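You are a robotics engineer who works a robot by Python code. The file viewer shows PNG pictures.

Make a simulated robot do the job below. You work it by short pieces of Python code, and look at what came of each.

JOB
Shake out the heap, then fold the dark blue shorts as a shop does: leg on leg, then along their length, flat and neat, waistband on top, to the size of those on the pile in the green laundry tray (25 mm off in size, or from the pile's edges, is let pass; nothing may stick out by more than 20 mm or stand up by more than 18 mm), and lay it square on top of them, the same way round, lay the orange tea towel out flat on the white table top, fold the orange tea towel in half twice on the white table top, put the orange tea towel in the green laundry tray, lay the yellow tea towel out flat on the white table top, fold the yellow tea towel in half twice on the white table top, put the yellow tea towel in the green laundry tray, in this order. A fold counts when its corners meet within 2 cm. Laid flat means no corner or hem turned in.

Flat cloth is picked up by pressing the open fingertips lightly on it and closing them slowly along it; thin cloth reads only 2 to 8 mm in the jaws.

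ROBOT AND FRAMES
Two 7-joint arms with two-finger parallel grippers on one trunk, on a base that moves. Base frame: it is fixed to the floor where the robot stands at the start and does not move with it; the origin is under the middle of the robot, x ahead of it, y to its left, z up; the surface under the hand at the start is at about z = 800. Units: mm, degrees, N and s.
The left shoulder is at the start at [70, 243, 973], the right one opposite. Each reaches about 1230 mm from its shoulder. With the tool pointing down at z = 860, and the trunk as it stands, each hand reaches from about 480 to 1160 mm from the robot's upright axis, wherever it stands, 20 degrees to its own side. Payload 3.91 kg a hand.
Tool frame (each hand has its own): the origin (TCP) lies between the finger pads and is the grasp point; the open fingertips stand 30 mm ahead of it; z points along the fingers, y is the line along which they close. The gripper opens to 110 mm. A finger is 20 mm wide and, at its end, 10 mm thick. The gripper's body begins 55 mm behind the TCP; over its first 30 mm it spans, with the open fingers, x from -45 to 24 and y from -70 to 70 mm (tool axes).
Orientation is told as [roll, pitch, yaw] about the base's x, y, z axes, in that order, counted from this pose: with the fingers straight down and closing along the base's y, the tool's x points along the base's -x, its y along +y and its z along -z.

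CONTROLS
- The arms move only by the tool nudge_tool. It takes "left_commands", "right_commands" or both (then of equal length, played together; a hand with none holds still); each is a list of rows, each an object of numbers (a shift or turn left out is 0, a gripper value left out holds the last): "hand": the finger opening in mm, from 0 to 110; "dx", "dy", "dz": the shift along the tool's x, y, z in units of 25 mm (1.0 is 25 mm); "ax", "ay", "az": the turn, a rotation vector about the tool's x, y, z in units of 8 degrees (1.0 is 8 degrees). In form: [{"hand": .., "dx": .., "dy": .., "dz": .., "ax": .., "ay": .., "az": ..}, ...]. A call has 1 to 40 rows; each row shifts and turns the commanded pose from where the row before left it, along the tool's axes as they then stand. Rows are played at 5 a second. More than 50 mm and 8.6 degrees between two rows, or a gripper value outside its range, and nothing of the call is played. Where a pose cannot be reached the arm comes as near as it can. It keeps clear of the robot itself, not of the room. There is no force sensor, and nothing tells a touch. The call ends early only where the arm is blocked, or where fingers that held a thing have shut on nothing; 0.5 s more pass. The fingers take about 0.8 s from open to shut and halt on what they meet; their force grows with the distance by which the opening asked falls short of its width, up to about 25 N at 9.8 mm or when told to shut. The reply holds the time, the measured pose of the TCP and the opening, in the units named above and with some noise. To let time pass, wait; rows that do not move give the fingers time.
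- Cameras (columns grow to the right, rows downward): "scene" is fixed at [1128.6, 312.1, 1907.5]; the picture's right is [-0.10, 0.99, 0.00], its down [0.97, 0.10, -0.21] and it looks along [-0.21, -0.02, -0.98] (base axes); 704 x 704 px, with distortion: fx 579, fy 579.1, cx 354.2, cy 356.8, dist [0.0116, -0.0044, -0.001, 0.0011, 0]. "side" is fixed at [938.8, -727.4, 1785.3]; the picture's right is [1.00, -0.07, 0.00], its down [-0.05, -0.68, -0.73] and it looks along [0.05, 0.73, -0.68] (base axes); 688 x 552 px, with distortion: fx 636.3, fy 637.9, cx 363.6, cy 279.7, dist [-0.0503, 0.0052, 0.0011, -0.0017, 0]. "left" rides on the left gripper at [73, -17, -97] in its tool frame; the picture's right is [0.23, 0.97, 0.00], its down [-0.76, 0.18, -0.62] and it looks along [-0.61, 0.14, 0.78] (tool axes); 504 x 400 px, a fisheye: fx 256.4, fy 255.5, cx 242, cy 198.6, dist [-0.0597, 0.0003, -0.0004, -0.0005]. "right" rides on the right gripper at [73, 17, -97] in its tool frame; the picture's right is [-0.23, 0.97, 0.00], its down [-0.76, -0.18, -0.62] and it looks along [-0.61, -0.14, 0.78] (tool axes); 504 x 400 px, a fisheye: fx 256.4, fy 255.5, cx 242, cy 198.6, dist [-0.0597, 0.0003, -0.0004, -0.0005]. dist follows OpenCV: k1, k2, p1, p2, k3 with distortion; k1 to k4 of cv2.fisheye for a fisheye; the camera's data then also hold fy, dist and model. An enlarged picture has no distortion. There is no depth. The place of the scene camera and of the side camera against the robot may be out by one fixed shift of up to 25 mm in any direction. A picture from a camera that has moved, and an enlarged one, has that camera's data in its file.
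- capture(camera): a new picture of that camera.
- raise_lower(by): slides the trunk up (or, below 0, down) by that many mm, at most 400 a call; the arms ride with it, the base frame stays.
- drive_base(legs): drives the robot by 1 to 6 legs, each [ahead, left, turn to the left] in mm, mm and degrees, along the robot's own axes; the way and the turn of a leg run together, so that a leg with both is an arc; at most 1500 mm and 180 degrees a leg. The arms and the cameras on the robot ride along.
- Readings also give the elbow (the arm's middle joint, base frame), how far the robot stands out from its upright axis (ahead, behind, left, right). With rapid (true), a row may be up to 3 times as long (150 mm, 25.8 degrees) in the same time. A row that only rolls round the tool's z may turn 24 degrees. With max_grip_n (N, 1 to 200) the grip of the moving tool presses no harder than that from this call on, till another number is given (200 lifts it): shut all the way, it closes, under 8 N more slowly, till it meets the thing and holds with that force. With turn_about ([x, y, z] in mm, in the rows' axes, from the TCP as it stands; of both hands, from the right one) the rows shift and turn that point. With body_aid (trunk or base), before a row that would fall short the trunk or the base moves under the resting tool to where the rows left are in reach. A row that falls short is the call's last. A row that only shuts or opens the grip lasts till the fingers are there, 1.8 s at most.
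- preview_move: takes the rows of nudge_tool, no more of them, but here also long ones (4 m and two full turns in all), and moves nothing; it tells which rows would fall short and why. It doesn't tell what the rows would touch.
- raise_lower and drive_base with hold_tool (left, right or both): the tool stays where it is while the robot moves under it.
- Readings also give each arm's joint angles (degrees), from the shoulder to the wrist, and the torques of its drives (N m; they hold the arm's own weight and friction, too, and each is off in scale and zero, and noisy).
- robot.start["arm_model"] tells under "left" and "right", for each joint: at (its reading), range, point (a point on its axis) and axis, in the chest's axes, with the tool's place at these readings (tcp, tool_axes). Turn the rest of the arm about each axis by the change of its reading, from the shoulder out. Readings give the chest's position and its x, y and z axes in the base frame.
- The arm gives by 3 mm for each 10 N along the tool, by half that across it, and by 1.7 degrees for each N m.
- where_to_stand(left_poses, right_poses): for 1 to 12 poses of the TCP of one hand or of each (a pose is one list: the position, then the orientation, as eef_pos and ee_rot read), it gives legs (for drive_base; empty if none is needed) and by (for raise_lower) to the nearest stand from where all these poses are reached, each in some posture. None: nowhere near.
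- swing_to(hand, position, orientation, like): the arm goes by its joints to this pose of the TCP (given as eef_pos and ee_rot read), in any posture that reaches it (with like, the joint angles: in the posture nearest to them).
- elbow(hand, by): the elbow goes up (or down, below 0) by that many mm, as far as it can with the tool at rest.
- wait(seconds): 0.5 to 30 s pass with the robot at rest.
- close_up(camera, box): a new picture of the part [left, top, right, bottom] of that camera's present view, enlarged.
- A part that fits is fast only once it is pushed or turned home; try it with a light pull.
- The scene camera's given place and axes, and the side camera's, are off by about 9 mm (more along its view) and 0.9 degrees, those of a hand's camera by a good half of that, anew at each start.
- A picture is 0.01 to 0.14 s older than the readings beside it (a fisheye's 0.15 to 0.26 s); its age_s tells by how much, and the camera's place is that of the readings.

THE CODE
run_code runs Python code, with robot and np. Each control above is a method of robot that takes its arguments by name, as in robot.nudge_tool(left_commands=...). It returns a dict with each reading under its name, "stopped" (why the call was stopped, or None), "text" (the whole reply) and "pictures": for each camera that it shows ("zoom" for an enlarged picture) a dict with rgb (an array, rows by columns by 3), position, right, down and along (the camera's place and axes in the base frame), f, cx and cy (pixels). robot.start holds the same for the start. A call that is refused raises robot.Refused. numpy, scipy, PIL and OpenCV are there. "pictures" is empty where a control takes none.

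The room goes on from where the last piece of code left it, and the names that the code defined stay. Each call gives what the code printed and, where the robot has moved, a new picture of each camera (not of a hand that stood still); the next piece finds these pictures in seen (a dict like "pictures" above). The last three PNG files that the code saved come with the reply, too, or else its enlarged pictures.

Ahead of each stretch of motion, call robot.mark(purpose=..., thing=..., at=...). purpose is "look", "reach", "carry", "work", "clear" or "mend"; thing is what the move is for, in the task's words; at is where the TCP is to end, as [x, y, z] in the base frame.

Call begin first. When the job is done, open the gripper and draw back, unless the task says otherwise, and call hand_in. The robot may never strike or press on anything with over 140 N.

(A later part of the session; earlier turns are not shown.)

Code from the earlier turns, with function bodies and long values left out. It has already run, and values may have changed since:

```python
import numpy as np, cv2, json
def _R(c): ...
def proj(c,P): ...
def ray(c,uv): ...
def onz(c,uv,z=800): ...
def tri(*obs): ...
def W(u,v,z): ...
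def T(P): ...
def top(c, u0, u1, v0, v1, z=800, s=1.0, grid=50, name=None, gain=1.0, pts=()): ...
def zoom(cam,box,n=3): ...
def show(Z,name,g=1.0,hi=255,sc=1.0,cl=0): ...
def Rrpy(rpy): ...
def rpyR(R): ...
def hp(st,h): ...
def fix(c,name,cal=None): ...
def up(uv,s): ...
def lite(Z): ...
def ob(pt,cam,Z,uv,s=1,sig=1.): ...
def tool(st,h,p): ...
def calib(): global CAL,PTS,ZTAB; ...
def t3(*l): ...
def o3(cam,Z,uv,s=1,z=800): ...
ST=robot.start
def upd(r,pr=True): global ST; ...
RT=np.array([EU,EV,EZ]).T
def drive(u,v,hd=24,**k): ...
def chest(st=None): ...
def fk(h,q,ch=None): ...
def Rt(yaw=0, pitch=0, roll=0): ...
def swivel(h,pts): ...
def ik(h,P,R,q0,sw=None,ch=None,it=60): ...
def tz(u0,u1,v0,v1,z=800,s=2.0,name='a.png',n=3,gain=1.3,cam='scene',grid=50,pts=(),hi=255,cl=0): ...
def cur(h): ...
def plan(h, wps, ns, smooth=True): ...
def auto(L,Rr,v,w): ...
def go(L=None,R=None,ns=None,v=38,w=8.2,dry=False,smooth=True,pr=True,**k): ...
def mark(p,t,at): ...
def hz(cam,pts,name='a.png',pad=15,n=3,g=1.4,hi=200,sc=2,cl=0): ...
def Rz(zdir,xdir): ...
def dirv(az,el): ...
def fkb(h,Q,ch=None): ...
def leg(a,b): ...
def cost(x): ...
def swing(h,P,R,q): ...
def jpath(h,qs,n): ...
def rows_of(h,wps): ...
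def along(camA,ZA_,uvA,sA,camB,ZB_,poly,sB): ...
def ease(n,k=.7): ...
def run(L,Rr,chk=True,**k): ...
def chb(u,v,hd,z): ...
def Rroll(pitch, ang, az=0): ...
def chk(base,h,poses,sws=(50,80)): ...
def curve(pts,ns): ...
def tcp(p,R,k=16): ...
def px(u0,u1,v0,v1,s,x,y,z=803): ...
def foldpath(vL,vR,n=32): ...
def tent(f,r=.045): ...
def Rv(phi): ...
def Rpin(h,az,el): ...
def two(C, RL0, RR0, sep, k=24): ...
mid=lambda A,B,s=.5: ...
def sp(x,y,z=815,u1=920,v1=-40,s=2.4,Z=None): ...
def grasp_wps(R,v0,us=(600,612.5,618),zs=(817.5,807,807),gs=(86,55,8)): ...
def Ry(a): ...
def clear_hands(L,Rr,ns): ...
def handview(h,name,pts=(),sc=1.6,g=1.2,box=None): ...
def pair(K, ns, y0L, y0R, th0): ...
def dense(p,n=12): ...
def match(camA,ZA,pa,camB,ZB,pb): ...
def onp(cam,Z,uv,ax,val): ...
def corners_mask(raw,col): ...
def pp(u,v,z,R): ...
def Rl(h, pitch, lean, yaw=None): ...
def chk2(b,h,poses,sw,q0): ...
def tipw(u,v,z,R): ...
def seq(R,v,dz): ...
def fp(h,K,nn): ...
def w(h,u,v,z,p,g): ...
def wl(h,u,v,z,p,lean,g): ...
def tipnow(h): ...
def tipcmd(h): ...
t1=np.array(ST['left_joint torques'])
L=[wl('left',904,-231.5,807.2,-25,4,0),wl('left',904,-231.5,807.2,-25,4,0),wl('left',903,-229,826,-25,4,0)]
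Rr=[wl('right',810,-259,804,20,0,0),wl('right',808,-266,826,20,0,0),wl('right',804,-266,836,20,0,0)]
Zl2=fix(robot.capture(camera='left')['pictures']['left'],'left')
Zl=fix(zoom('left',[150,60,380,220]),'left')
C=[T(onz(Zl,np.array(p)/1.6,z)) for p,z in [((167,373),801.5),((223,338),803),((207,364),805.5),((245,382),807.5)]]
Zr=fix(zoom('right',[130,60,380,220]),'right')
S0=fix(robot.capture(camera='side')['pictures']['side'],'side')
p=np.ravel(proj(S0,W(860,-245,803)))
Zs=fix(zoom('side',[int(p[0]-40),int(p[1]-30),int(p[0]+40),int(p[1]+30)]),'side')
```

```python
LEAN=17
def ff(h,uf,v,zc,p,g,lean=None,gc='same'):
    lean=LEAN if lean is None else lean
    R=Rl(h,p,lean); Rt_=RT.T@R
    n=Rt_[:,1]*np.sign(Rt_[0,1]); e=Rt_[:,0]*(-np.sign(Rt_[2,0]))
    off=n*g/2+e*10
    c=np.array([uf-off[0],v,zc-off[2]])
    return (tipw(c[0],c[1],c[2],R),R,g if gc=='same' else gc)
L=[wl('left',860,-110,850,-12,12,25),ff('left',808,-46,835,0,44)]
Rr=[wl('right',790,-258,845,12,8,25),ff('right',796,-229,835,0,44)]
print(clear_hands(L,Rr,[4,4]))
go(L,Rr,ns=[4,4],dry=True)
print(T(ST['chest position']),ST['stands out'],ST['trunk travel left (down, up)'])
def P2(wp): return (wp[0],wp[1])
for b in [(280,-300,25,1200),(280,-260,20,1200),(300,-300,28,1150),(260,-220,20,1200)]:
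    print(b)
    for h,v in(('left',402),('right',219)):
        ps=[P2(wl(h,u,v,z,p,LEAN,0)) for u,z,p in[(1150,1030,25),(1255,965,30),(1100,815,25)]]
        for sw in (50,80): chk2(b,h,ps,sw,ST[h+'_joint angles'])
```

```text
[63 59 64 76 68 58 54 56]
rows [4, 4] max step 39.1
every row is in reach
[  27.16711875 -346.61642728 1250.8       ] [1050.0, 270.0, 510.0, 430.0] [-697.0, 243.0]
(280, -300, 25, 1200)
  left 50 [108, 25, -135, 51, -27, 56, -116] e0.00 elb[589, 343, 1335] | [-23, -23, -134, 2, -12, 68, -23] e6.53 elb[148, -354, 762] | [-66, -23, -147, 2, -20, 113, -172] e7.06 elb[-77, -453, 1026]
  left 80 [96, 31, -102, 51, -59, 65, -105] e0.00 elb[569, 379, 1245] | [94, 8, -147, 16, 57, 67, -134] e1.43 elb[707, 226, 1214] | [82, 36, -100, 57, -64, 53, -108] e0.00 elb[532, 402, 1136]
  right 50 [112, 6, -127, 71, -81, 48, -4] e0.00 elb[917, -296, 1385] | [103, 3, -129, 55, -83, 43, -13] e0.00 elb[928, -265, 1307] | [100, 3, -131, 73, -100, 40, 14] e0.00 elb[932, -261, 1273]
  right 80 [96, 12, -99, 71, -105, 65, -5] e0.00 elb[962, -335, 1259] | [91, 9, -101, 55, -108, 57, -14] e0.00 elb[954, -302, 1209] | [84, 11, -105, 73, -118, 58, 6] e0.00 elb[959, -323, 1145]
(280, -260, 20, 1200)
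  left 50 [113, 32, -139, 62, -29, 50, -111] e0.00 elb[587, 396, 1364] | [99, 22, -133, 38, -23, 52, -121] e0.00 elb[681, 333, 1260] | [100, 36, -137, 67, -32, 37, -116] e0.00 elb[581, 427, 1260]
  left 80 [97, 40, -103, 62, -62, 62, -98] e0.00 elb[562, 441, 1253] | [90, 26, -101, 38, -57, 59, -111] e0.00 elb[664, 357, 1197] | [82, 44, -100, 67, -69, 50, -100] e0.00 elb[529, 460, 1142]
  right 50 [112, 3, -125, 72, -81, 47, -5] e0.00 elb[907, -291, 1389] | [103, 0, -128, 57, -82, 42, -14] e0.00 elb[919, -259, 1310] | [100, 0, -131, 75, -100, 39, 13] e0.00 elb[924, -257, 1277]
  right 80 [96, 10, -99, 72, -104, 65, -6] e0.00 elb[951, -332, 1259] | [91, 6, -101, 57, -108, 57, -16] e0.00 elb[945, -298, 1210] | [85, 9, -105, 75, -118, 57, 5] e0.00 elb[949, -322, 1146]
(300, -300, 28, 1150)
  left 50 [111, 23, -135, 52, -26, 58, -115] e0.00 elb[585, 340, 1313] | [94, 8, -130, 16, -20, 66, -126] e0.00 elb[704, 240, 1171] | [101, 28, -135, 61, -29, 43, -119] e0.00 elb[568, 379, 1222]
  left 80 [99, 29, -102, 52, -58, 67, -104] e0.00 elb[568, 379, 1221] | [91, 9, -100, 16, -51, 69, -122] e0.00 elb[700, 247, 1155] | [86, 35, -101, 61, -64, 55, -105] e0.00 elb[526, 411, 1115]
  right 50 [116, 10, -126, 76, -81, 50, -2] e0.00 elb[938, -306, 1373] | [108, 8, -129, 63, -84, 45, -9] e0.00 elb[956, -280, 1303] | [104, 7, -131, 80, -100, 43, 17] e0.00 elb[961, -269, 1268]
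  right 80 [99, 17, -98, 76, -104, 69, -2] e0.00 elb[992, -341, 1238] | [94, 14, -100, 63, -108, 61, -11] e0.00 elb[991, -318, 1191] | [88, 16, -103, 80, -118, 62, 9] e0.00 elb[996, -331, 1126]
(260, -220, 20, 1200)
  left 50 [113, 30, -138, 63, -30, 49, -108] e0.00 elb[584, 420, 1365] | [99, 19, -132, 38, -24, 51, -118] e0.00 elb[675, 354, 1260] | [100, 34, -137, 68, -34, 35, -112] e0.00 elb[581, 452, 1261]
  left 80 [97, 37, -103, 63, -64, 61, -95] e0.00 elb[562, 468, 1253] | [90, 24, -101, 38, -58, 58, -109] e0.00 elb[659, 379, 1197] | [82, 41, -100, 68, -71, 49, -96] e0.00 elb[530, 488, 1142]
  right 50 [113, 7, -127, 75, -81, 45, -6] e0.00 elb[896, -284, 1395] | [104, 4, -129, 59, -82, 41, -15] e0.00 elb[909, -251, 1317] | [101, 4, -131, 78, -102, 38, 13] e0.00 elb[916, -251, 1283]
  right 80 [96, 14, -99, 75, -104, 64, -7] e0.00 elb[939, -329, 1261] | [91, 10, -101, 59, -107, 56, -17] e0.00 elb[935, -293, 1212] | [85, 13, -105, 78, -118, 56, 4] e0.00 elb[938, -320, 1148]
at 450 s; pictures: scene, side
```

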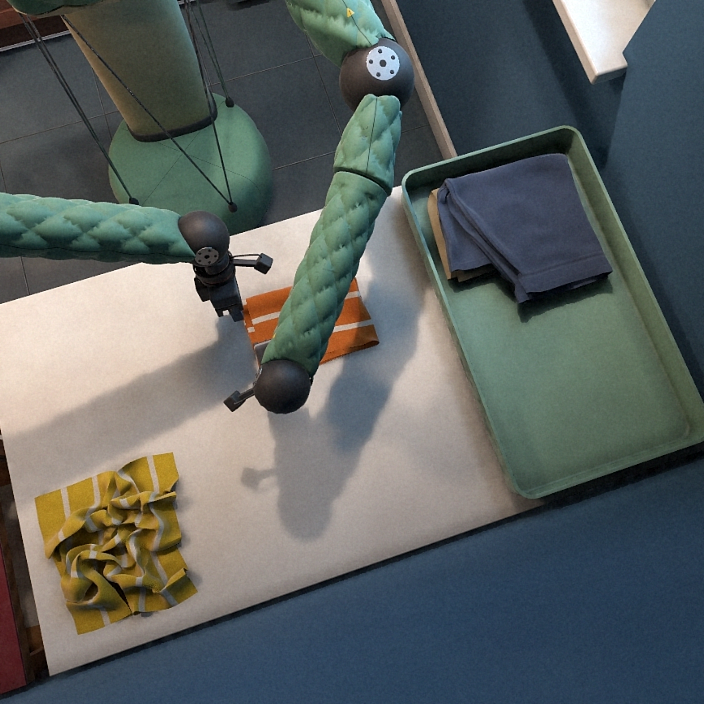

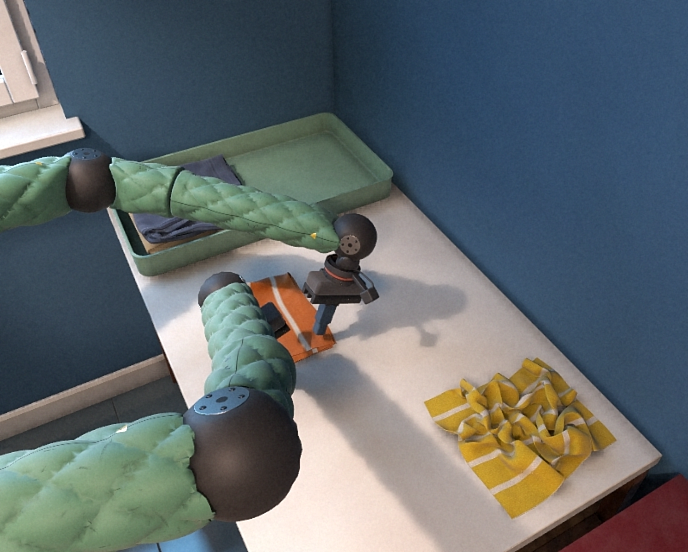

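```python
LEAN=13
L=[wl('left',862,-120,845,-12,9,25),ff('left',810,-46,838,0,44)]
Rr=[wl('right',790,-258,843,12,6,25),ff('right',795,-230,838,0,44)]
print(clear_hands(L,Rr,[4,4]))
mark('reach','orange tea towel',(780,-140,868))
r=go(L,Rr,ns=[4,4])
tz(730,970,-300,10,z=808,s=3,name='b.png',grid=20)
Zl=fix(zoom('left',[130,40,380,220]),'left'); show(Zl,'a.png',1.2,255,1.6)
Zr=fix(zoom('right',[130,40,380,220]),'right'); show(Zr,'c.png',1.2,255,1.6)
```

```text
[59 54 54 60 59 44 35 36]
left [790.3 -39.7 868.6] rpy(table) [ 0.1 13.1 89.7] gap 43.7 q [ 69  56 -83 100 -94  73 -48] elb [ 402.  319. 1139.]
right [ 774.6 -237.5  868.7] rpy(table) [  0.   13.  -89.9] gap 44.0 q [  90   17 -110   92  -88   57  -17] elb [ 604. -725. 1236.]
base [  13. -348.] 23.1 chest z 1250.4 t 451.7
at 452 s; pictures: scene, right, left, side, b.png, a.png, c.png
```

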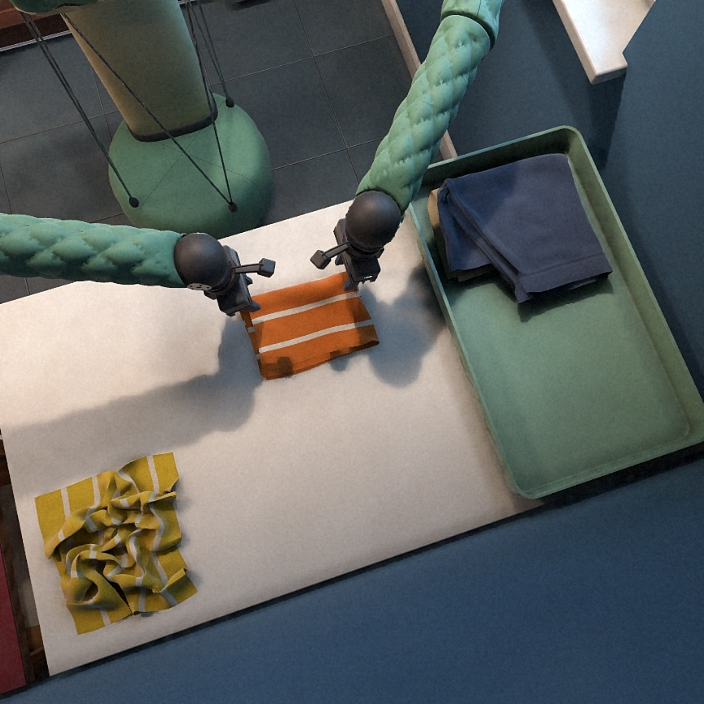

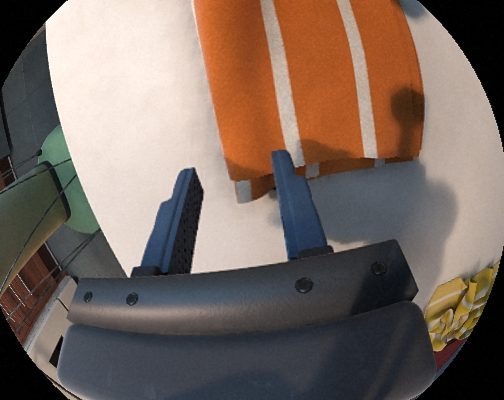

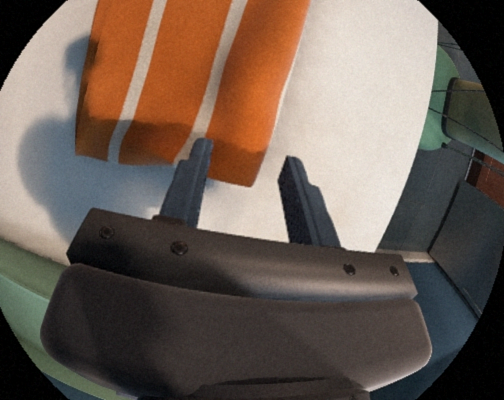

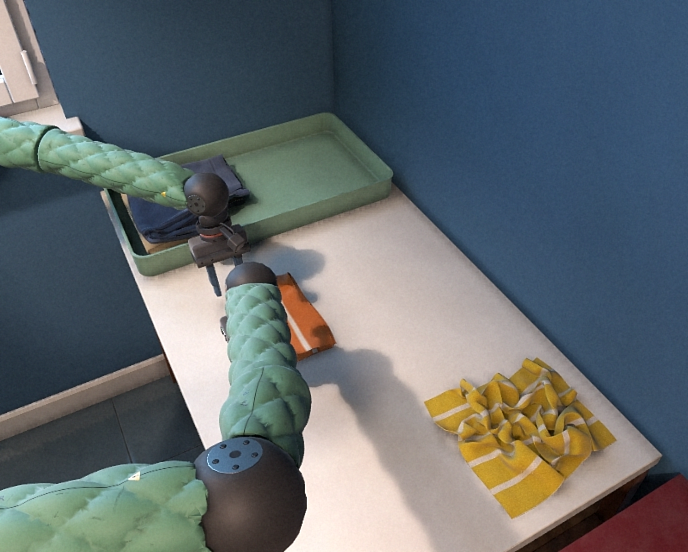

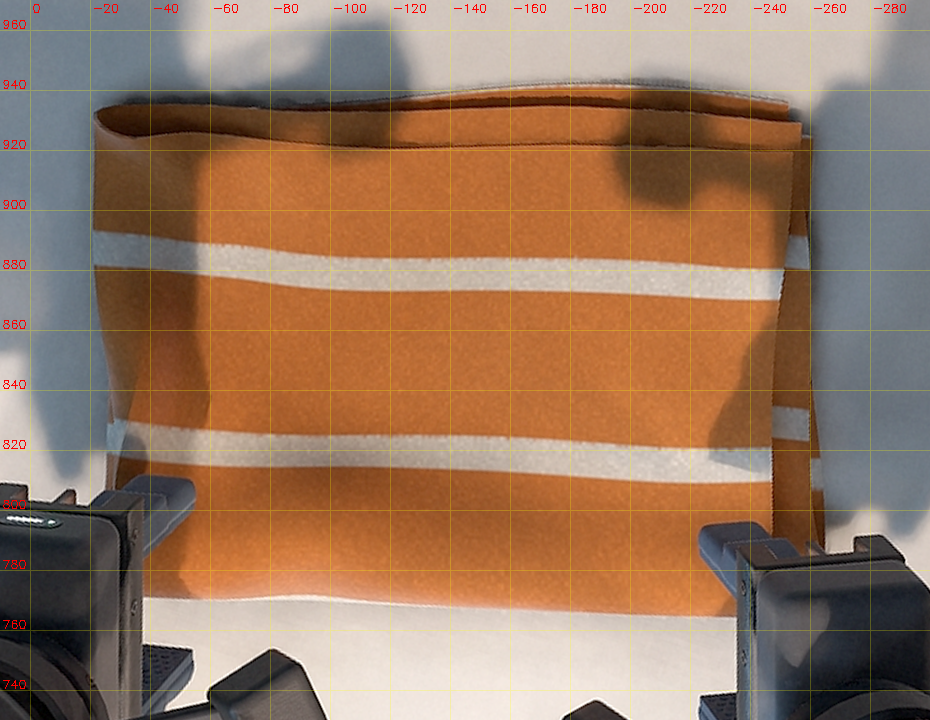

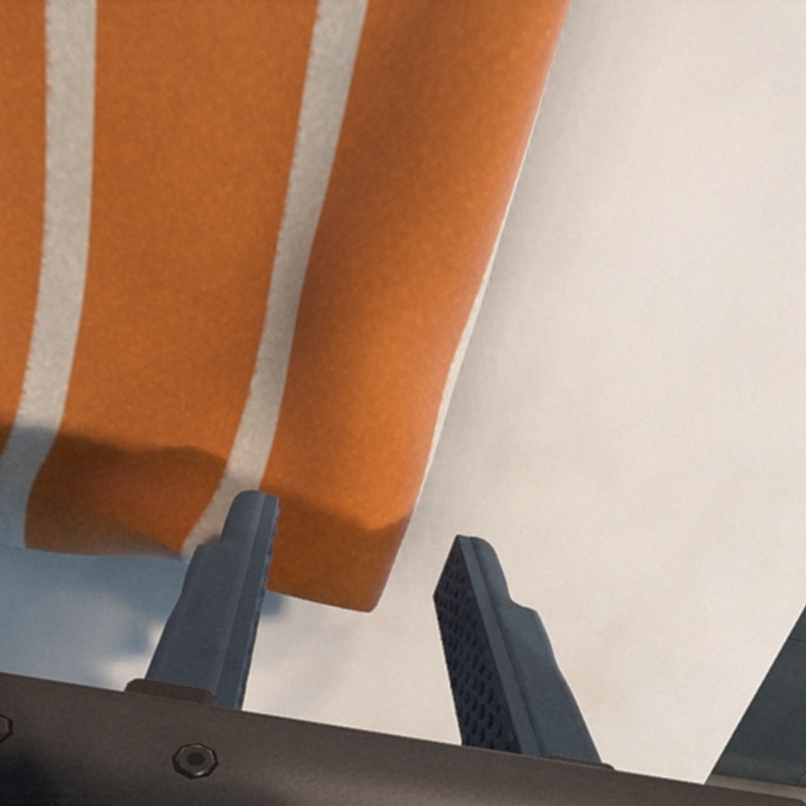

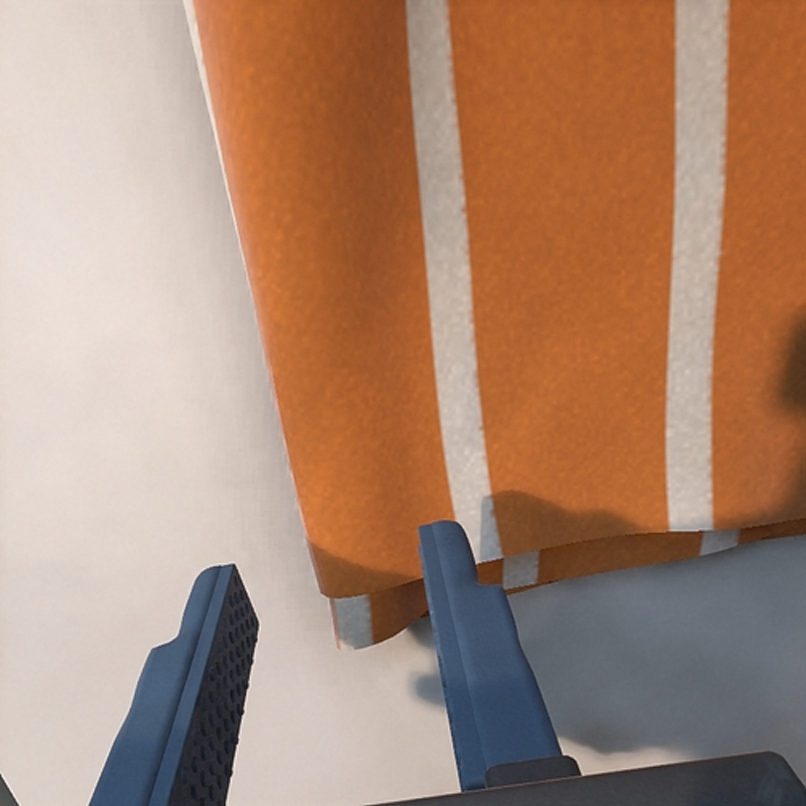

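```python
def ffnow(h):
    P,R=hp(ST,h); g=ST[h+'_finger_gap']; Rt_=RT.T@R
    n=Rt_[:,1]*np.sign(Rt_[0,1]); e=Rt_[:,0]*(-np.sign(Rt_[2,0]))
    return (T(P)+Rt_[:,2]*30+n*g/2+e*10).round(1)
t0={h:np.array(ST[h+'_joint torques']) for h in('left','right')}
mark('reach','orange tea towel',(780,-140,836))
L=[ff('left',799,-46,822,0,44),ff('left',802,-46,808,0,44),ff('left',802,-46,802.8,0,44)]
Rr=[ff('right',789,-230,822,0,44),ff('right',796,-230,809,0,44),ff('right',796,-230,804,0,44)]
r=go(L,Rr,ns=[2,3,2])
for h in t0: print(h,ffnow(h),(np.array(ST[h+'_joint torques'])-t0[h]).round(1))
tz(730,970,-300,10,z=805,s=3,name='b.png',grid=20)
Zl=fix(zoom('left',[130,40,380,220]),'left'); show(Zl,'a.png',1.2,255,1.6)
Zr=fix(zoom('right',[130,40,380,220]),'right'); show(Zr,'c.png',1.2,255,1.6)
```

```text
left [782.7 -39.3 833.6] rpy(table) [ 0.1 13.1 89.8] gap 43.7 q [ 67  56 -83  99 -95  71 -48] elb [ 398.  318. 1126.]
right [ 776.1 -237.7  835.8] rpy(table) [  0.1  13.  -89.8] gap 44.0 q [  88   16 -112   91  -89   55  -18] elb [ 605. -718. 1219.]
base [  13. -348.] 23.1 chest z 1251.3 t 453.5
left [804.5 -36.5 802.1] [-1.3  0.3 -0.6 -0.3  0.1  0.2 -0.1]
right [ 798.2 -240.7  804.4] [-2.  -0.4 -2.1 -0.  -0.2  0.3  0.1]
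at 454 s; pictures: scene, right, left, side, b.png, a.png, c.png
```

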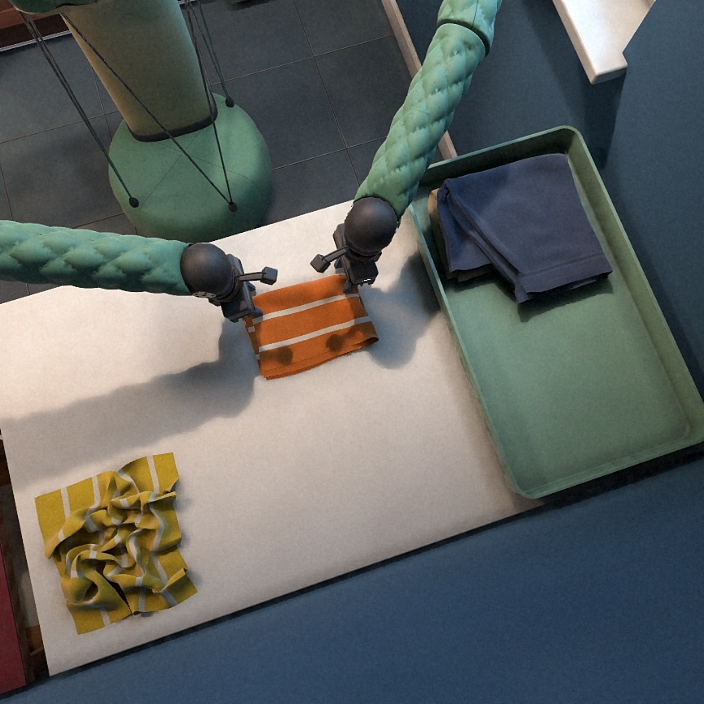

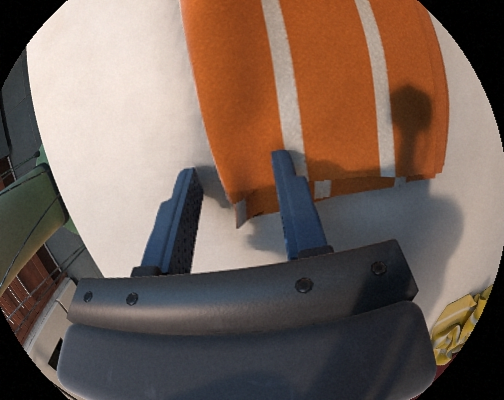

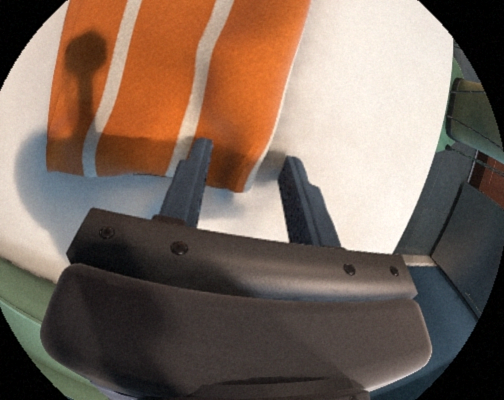

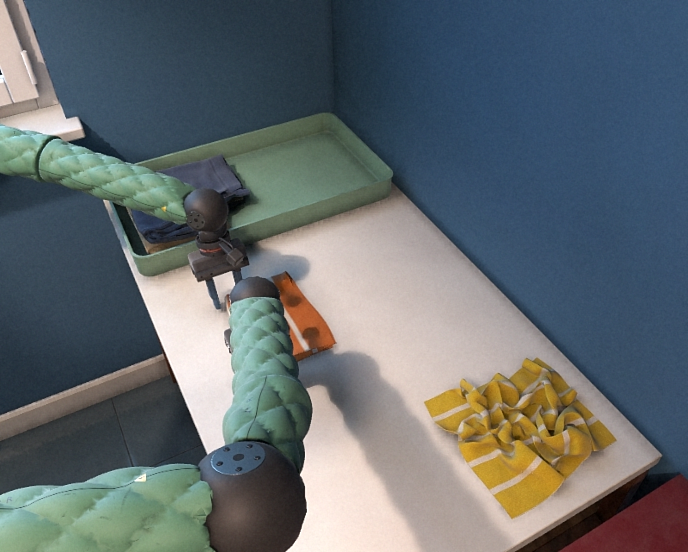

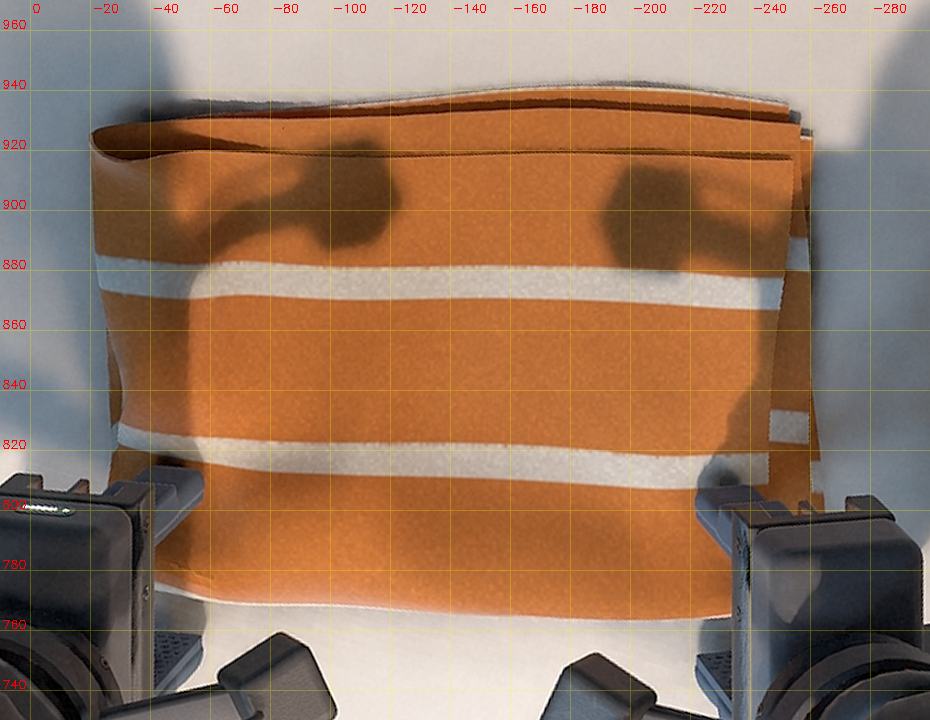

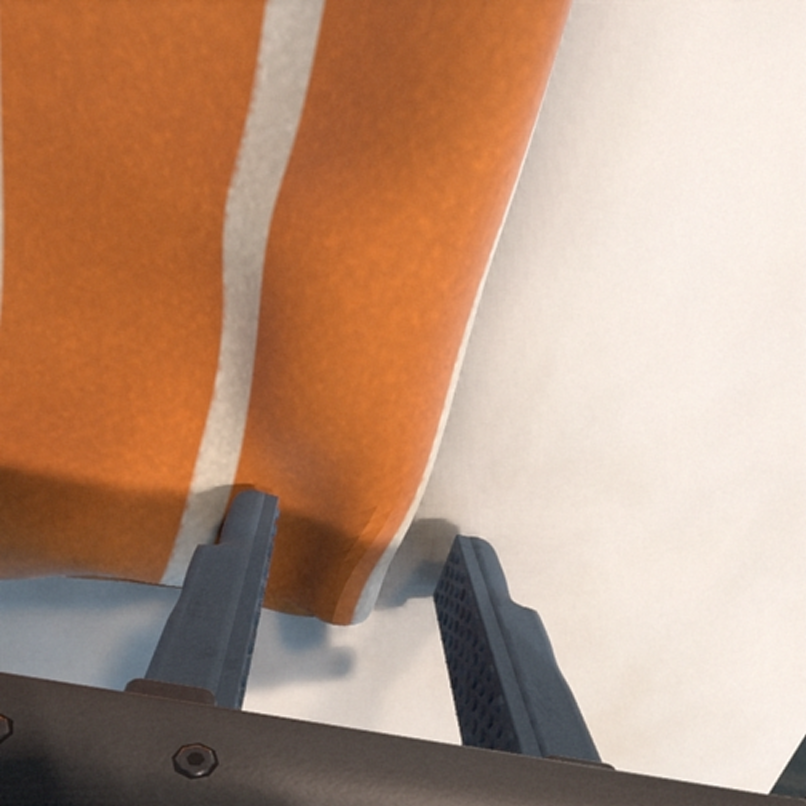

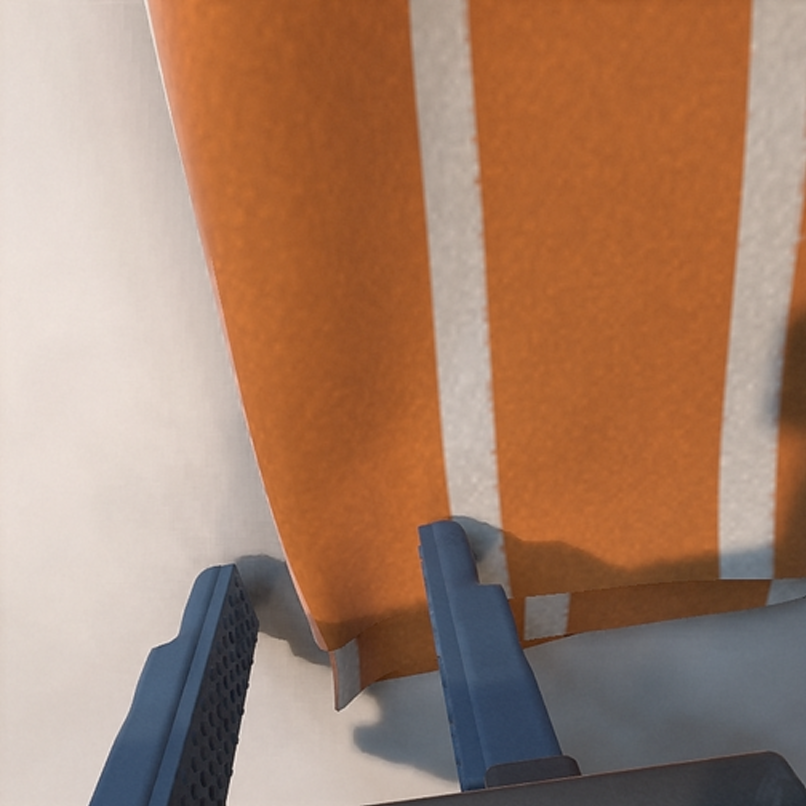

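```python
def dragpath(h,u0,v,z):
    K=curve([(u0,0,44),(u0-2,0,44),(u0-30,0,44),(690,0,44),(657,1.5,44),(630,30,40),(623,42,37)],[1,3,5,2,4,3])
    return [ff(h,u,v,z,p,g) for u,p,g in K]
L=dragpath('left',802,-46,801.6); Rr=dragpath('right',796,-230,803.5)
print(clear_hands(L,Rr,[1]*len(L)))
mark('carry','orange tea towel',(590,-140,815))
r=run(L,Rr)
for h in t0: print(h,ffnow(h))
Zl=fix(zoom('left',[130,40,380,240]),'left'); show(Zl,'a.png',1.2,255,1.6)
Zr=fix(zoom('right',[130,40,380,240]),'right'); show(Zr,'c.png',1.2,255,1.6)
tz(560,800,-300,10,z=804,s=3,name='b.png',grid=20)
```

```text
[35 35 35 35 35 35 35 35 35 35 35 35 35 35 35 35 35 35]
left max row 18.3 9.1
right max row 18.2 9.1
Traceback (most recent call last):
  File "code171", line 7, in <module>
    r=run(L,Rr)
  File "code44", line 17, in run
    return go(L=L,R=Rr,ns=[1]*n,smooth=False,**k)
  File "code13", line 51, in go
    r=robot.nudge_tool(**{a:b[i:i+40] for a,b in args.items()},**k)
Refused: row 14 steps farther than a row can; nothing moved
at 454 s; pictures: scene, side
```

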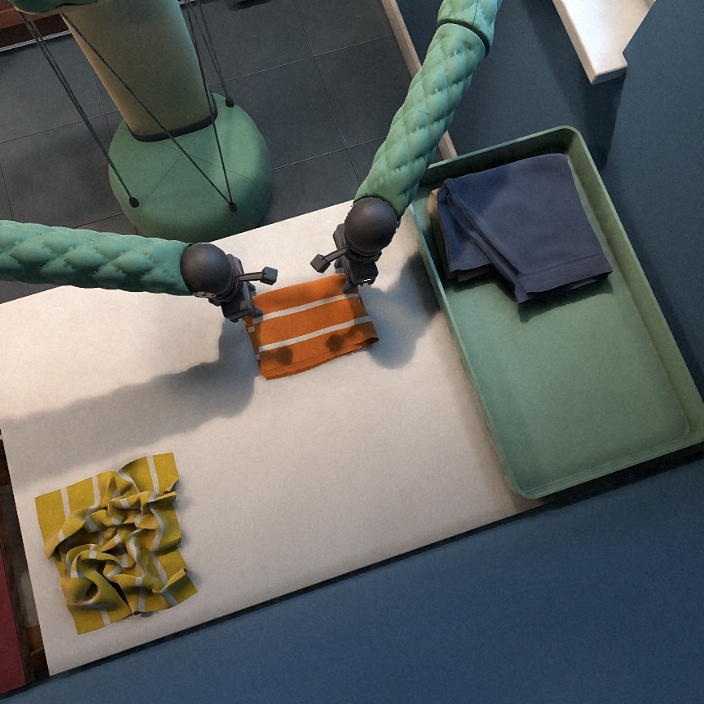

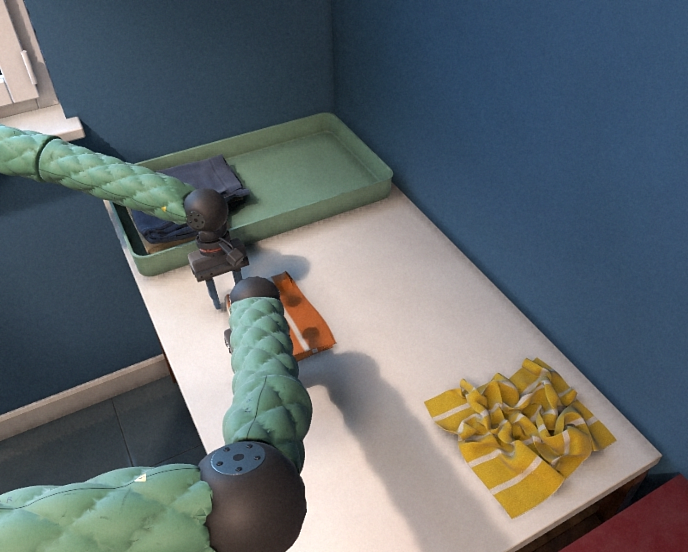

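```python
def dragpath(h,u0,v,z):
    K=curve([(u0,0,44),(u0-2,0,44),(u0-30,0,44),(690,0,44),(657,1.5,44),(630,30,44),(623,42,44)],[1,3,5,2,5,3])
    return [ff(h,u,v,z,p,g) for u,p,g in K]
L=dragpath('left',802,-46,801.6); Rr=dragpath('right',796,-230,803.5)
chk2((13,-348,-0.9,1251),'left',[P2(L[i]) for i in(0,10,14,18)],80,ST['left_joint angles'])
r=run(L,Rr)
for h in t0: print(h,ffnow(h))
Zl=fix(zoom('left',[130,40,380,240]),'left'); show(Zl,'a.png',1.2,255,1.6)
Zr=fix(zoom('right',[130,40,380,240]),'right'); show(Zr,'c.png',1.2,255,1.6)
tz(560,800,-300,10,z=804,s=3,name='b.png',grid=20)
```

```text
left 80 [79, 56, -102, 98, -89, 62, -48] e0.00 elb[423, 314, 1187] | [77, 66, -103, 118, -100, 60, -37] e0.00 elb[336, 371, 1189] | [65, 73, -98, 128, -135, 49, -22] e0.00 elb[271, 397, 1168] | [48, 75, -87, 132, -164, 45, -7] e0.07 elb[228, 404, 1136]
left max row 18.7 7.1
right max row 18.5 7.1
left [586.8 -40.1 809.8] rpy(table) [-42.8   9.5  80.8] gap 44.0 q [  29   74  -66  132 -165   47  -15] elb [ 196.  401. 1099.]
right [ 587.8 -237.5  812.1] rpy(table) [ 43.2   9.5 -81. ] gap 44.8 q [  85   14 -124  122 -161   75   36] elb [ 606. -701. 1185.]
base [  13. -348.] 23.1 chest z 1251.8 t 458.0
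left [624.3 -37.3 801.2]
right [ 625.6 -240.4  804. ]
at 458 s; pictures: scene, right, left, side, a.png, c.png, b.png
```

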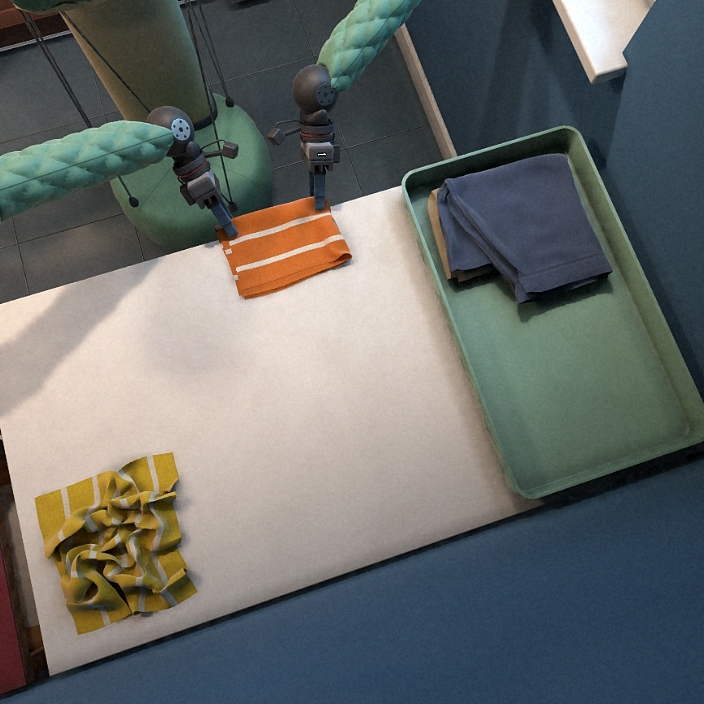

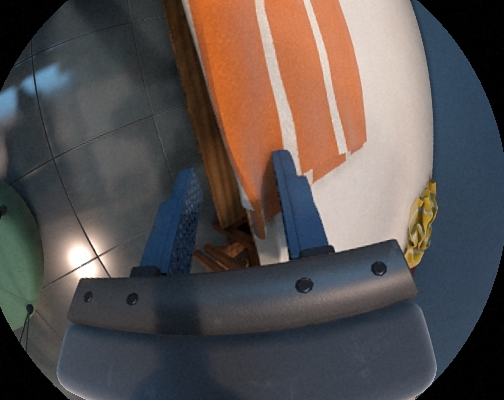

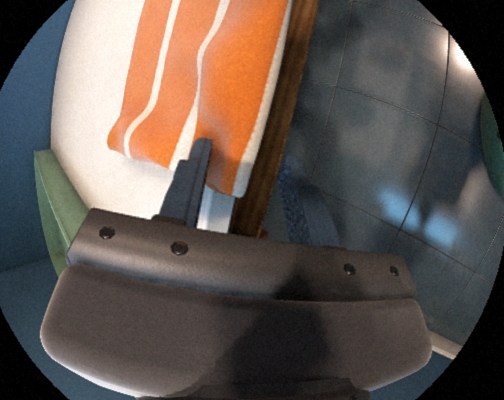

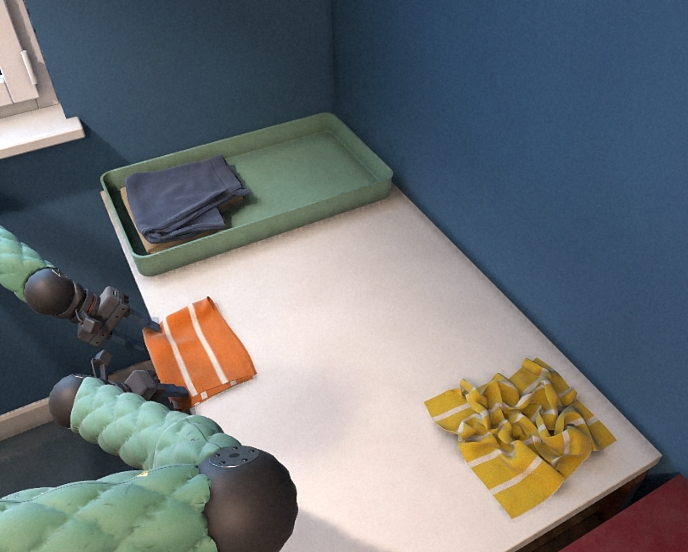

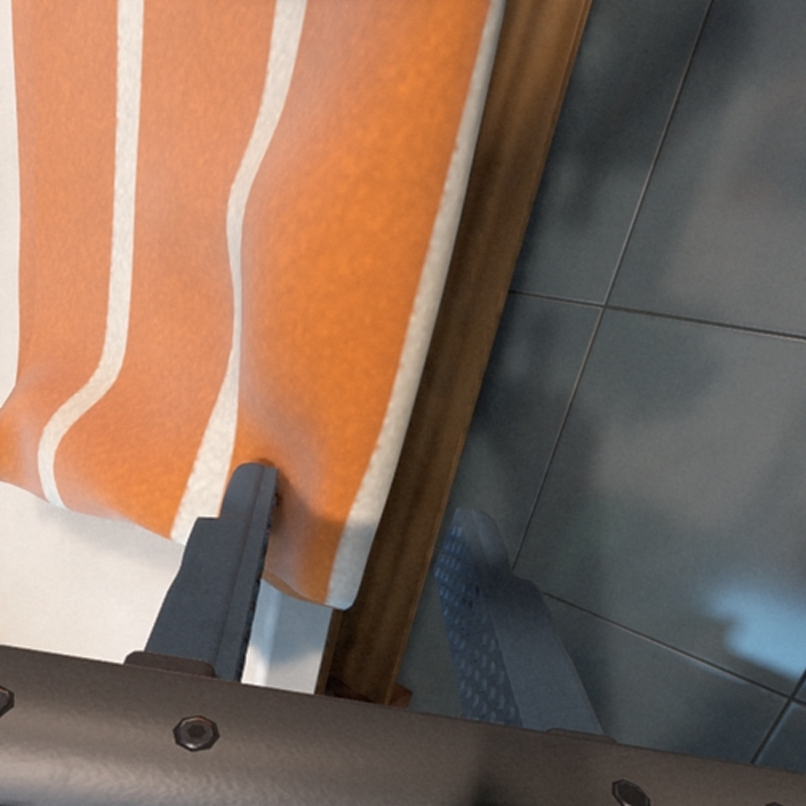

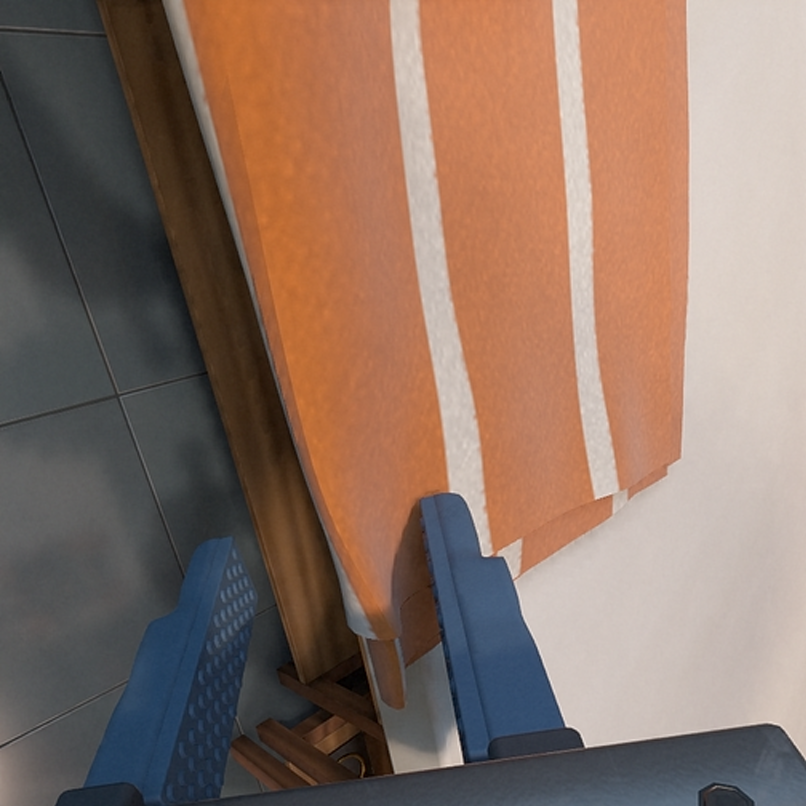

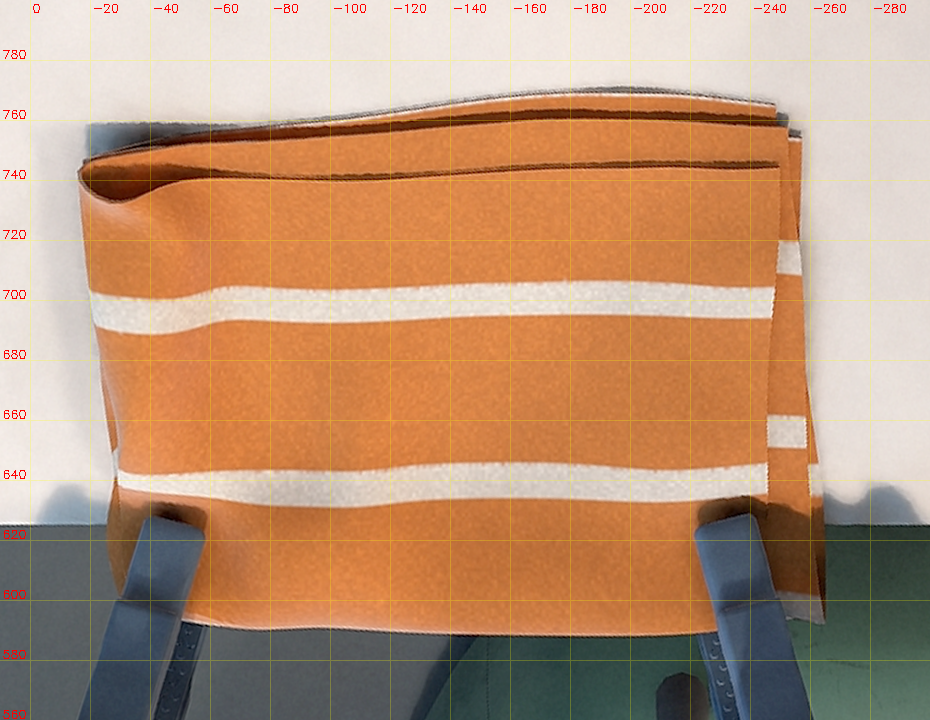

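```python
gs=[40,35,30,25,20,16,12,8,5]
def closep(h,v,z):
    P=[ff(h,623-0.7*i/8,v,z+1.2*i/8,42,g) for i,g in enumerate(gs)]
    P.append((P[-1][0],P[-1][1],0)); return P
mark('reach','orange tea towel',(602,-140,825))
r=run(closep('left',-46,801.6),closep('right',-230,803.5))
for h in t0: print(h,ffnow(h))
Zl=fix(zoom('left',[160,70,340,240]),'left'); show(Zl,'a.png',1.2,255,1.6)
Zr=fix(zoom('right',[150,80,330,250]),'right'); show(Zr,'c.png',1.2,255,1.6)
tz(560,800,-300,10,z=804,s=3,name='b.png',grid=20)
```

```text
left max row 2.5 0.0
right max row 2.5 0.0
left [600.2 -39.3 826.8] rpy(table) [-43.2   9.3  81. ] gap 7.4 q [  31   74  -65  132 -162   48  -16] elb [ 201.  402. 1101.]
right [ 600.2 -238.1  827.3] rpy(table) [ 43.1   9.9 -81. ] gap 7.0 q [  87   15 -123  122 -159   74   35] elb [ 606. -706. 1201.]
base [  13. -348.] 23.1 chest z 1250.8 t 460.3
left [624.2 -36.3 806.1]
right [ 624.  -240.9  806.4]
at 460 s; pictures: scene, right, left, side, a.png, c.png, b.png
```

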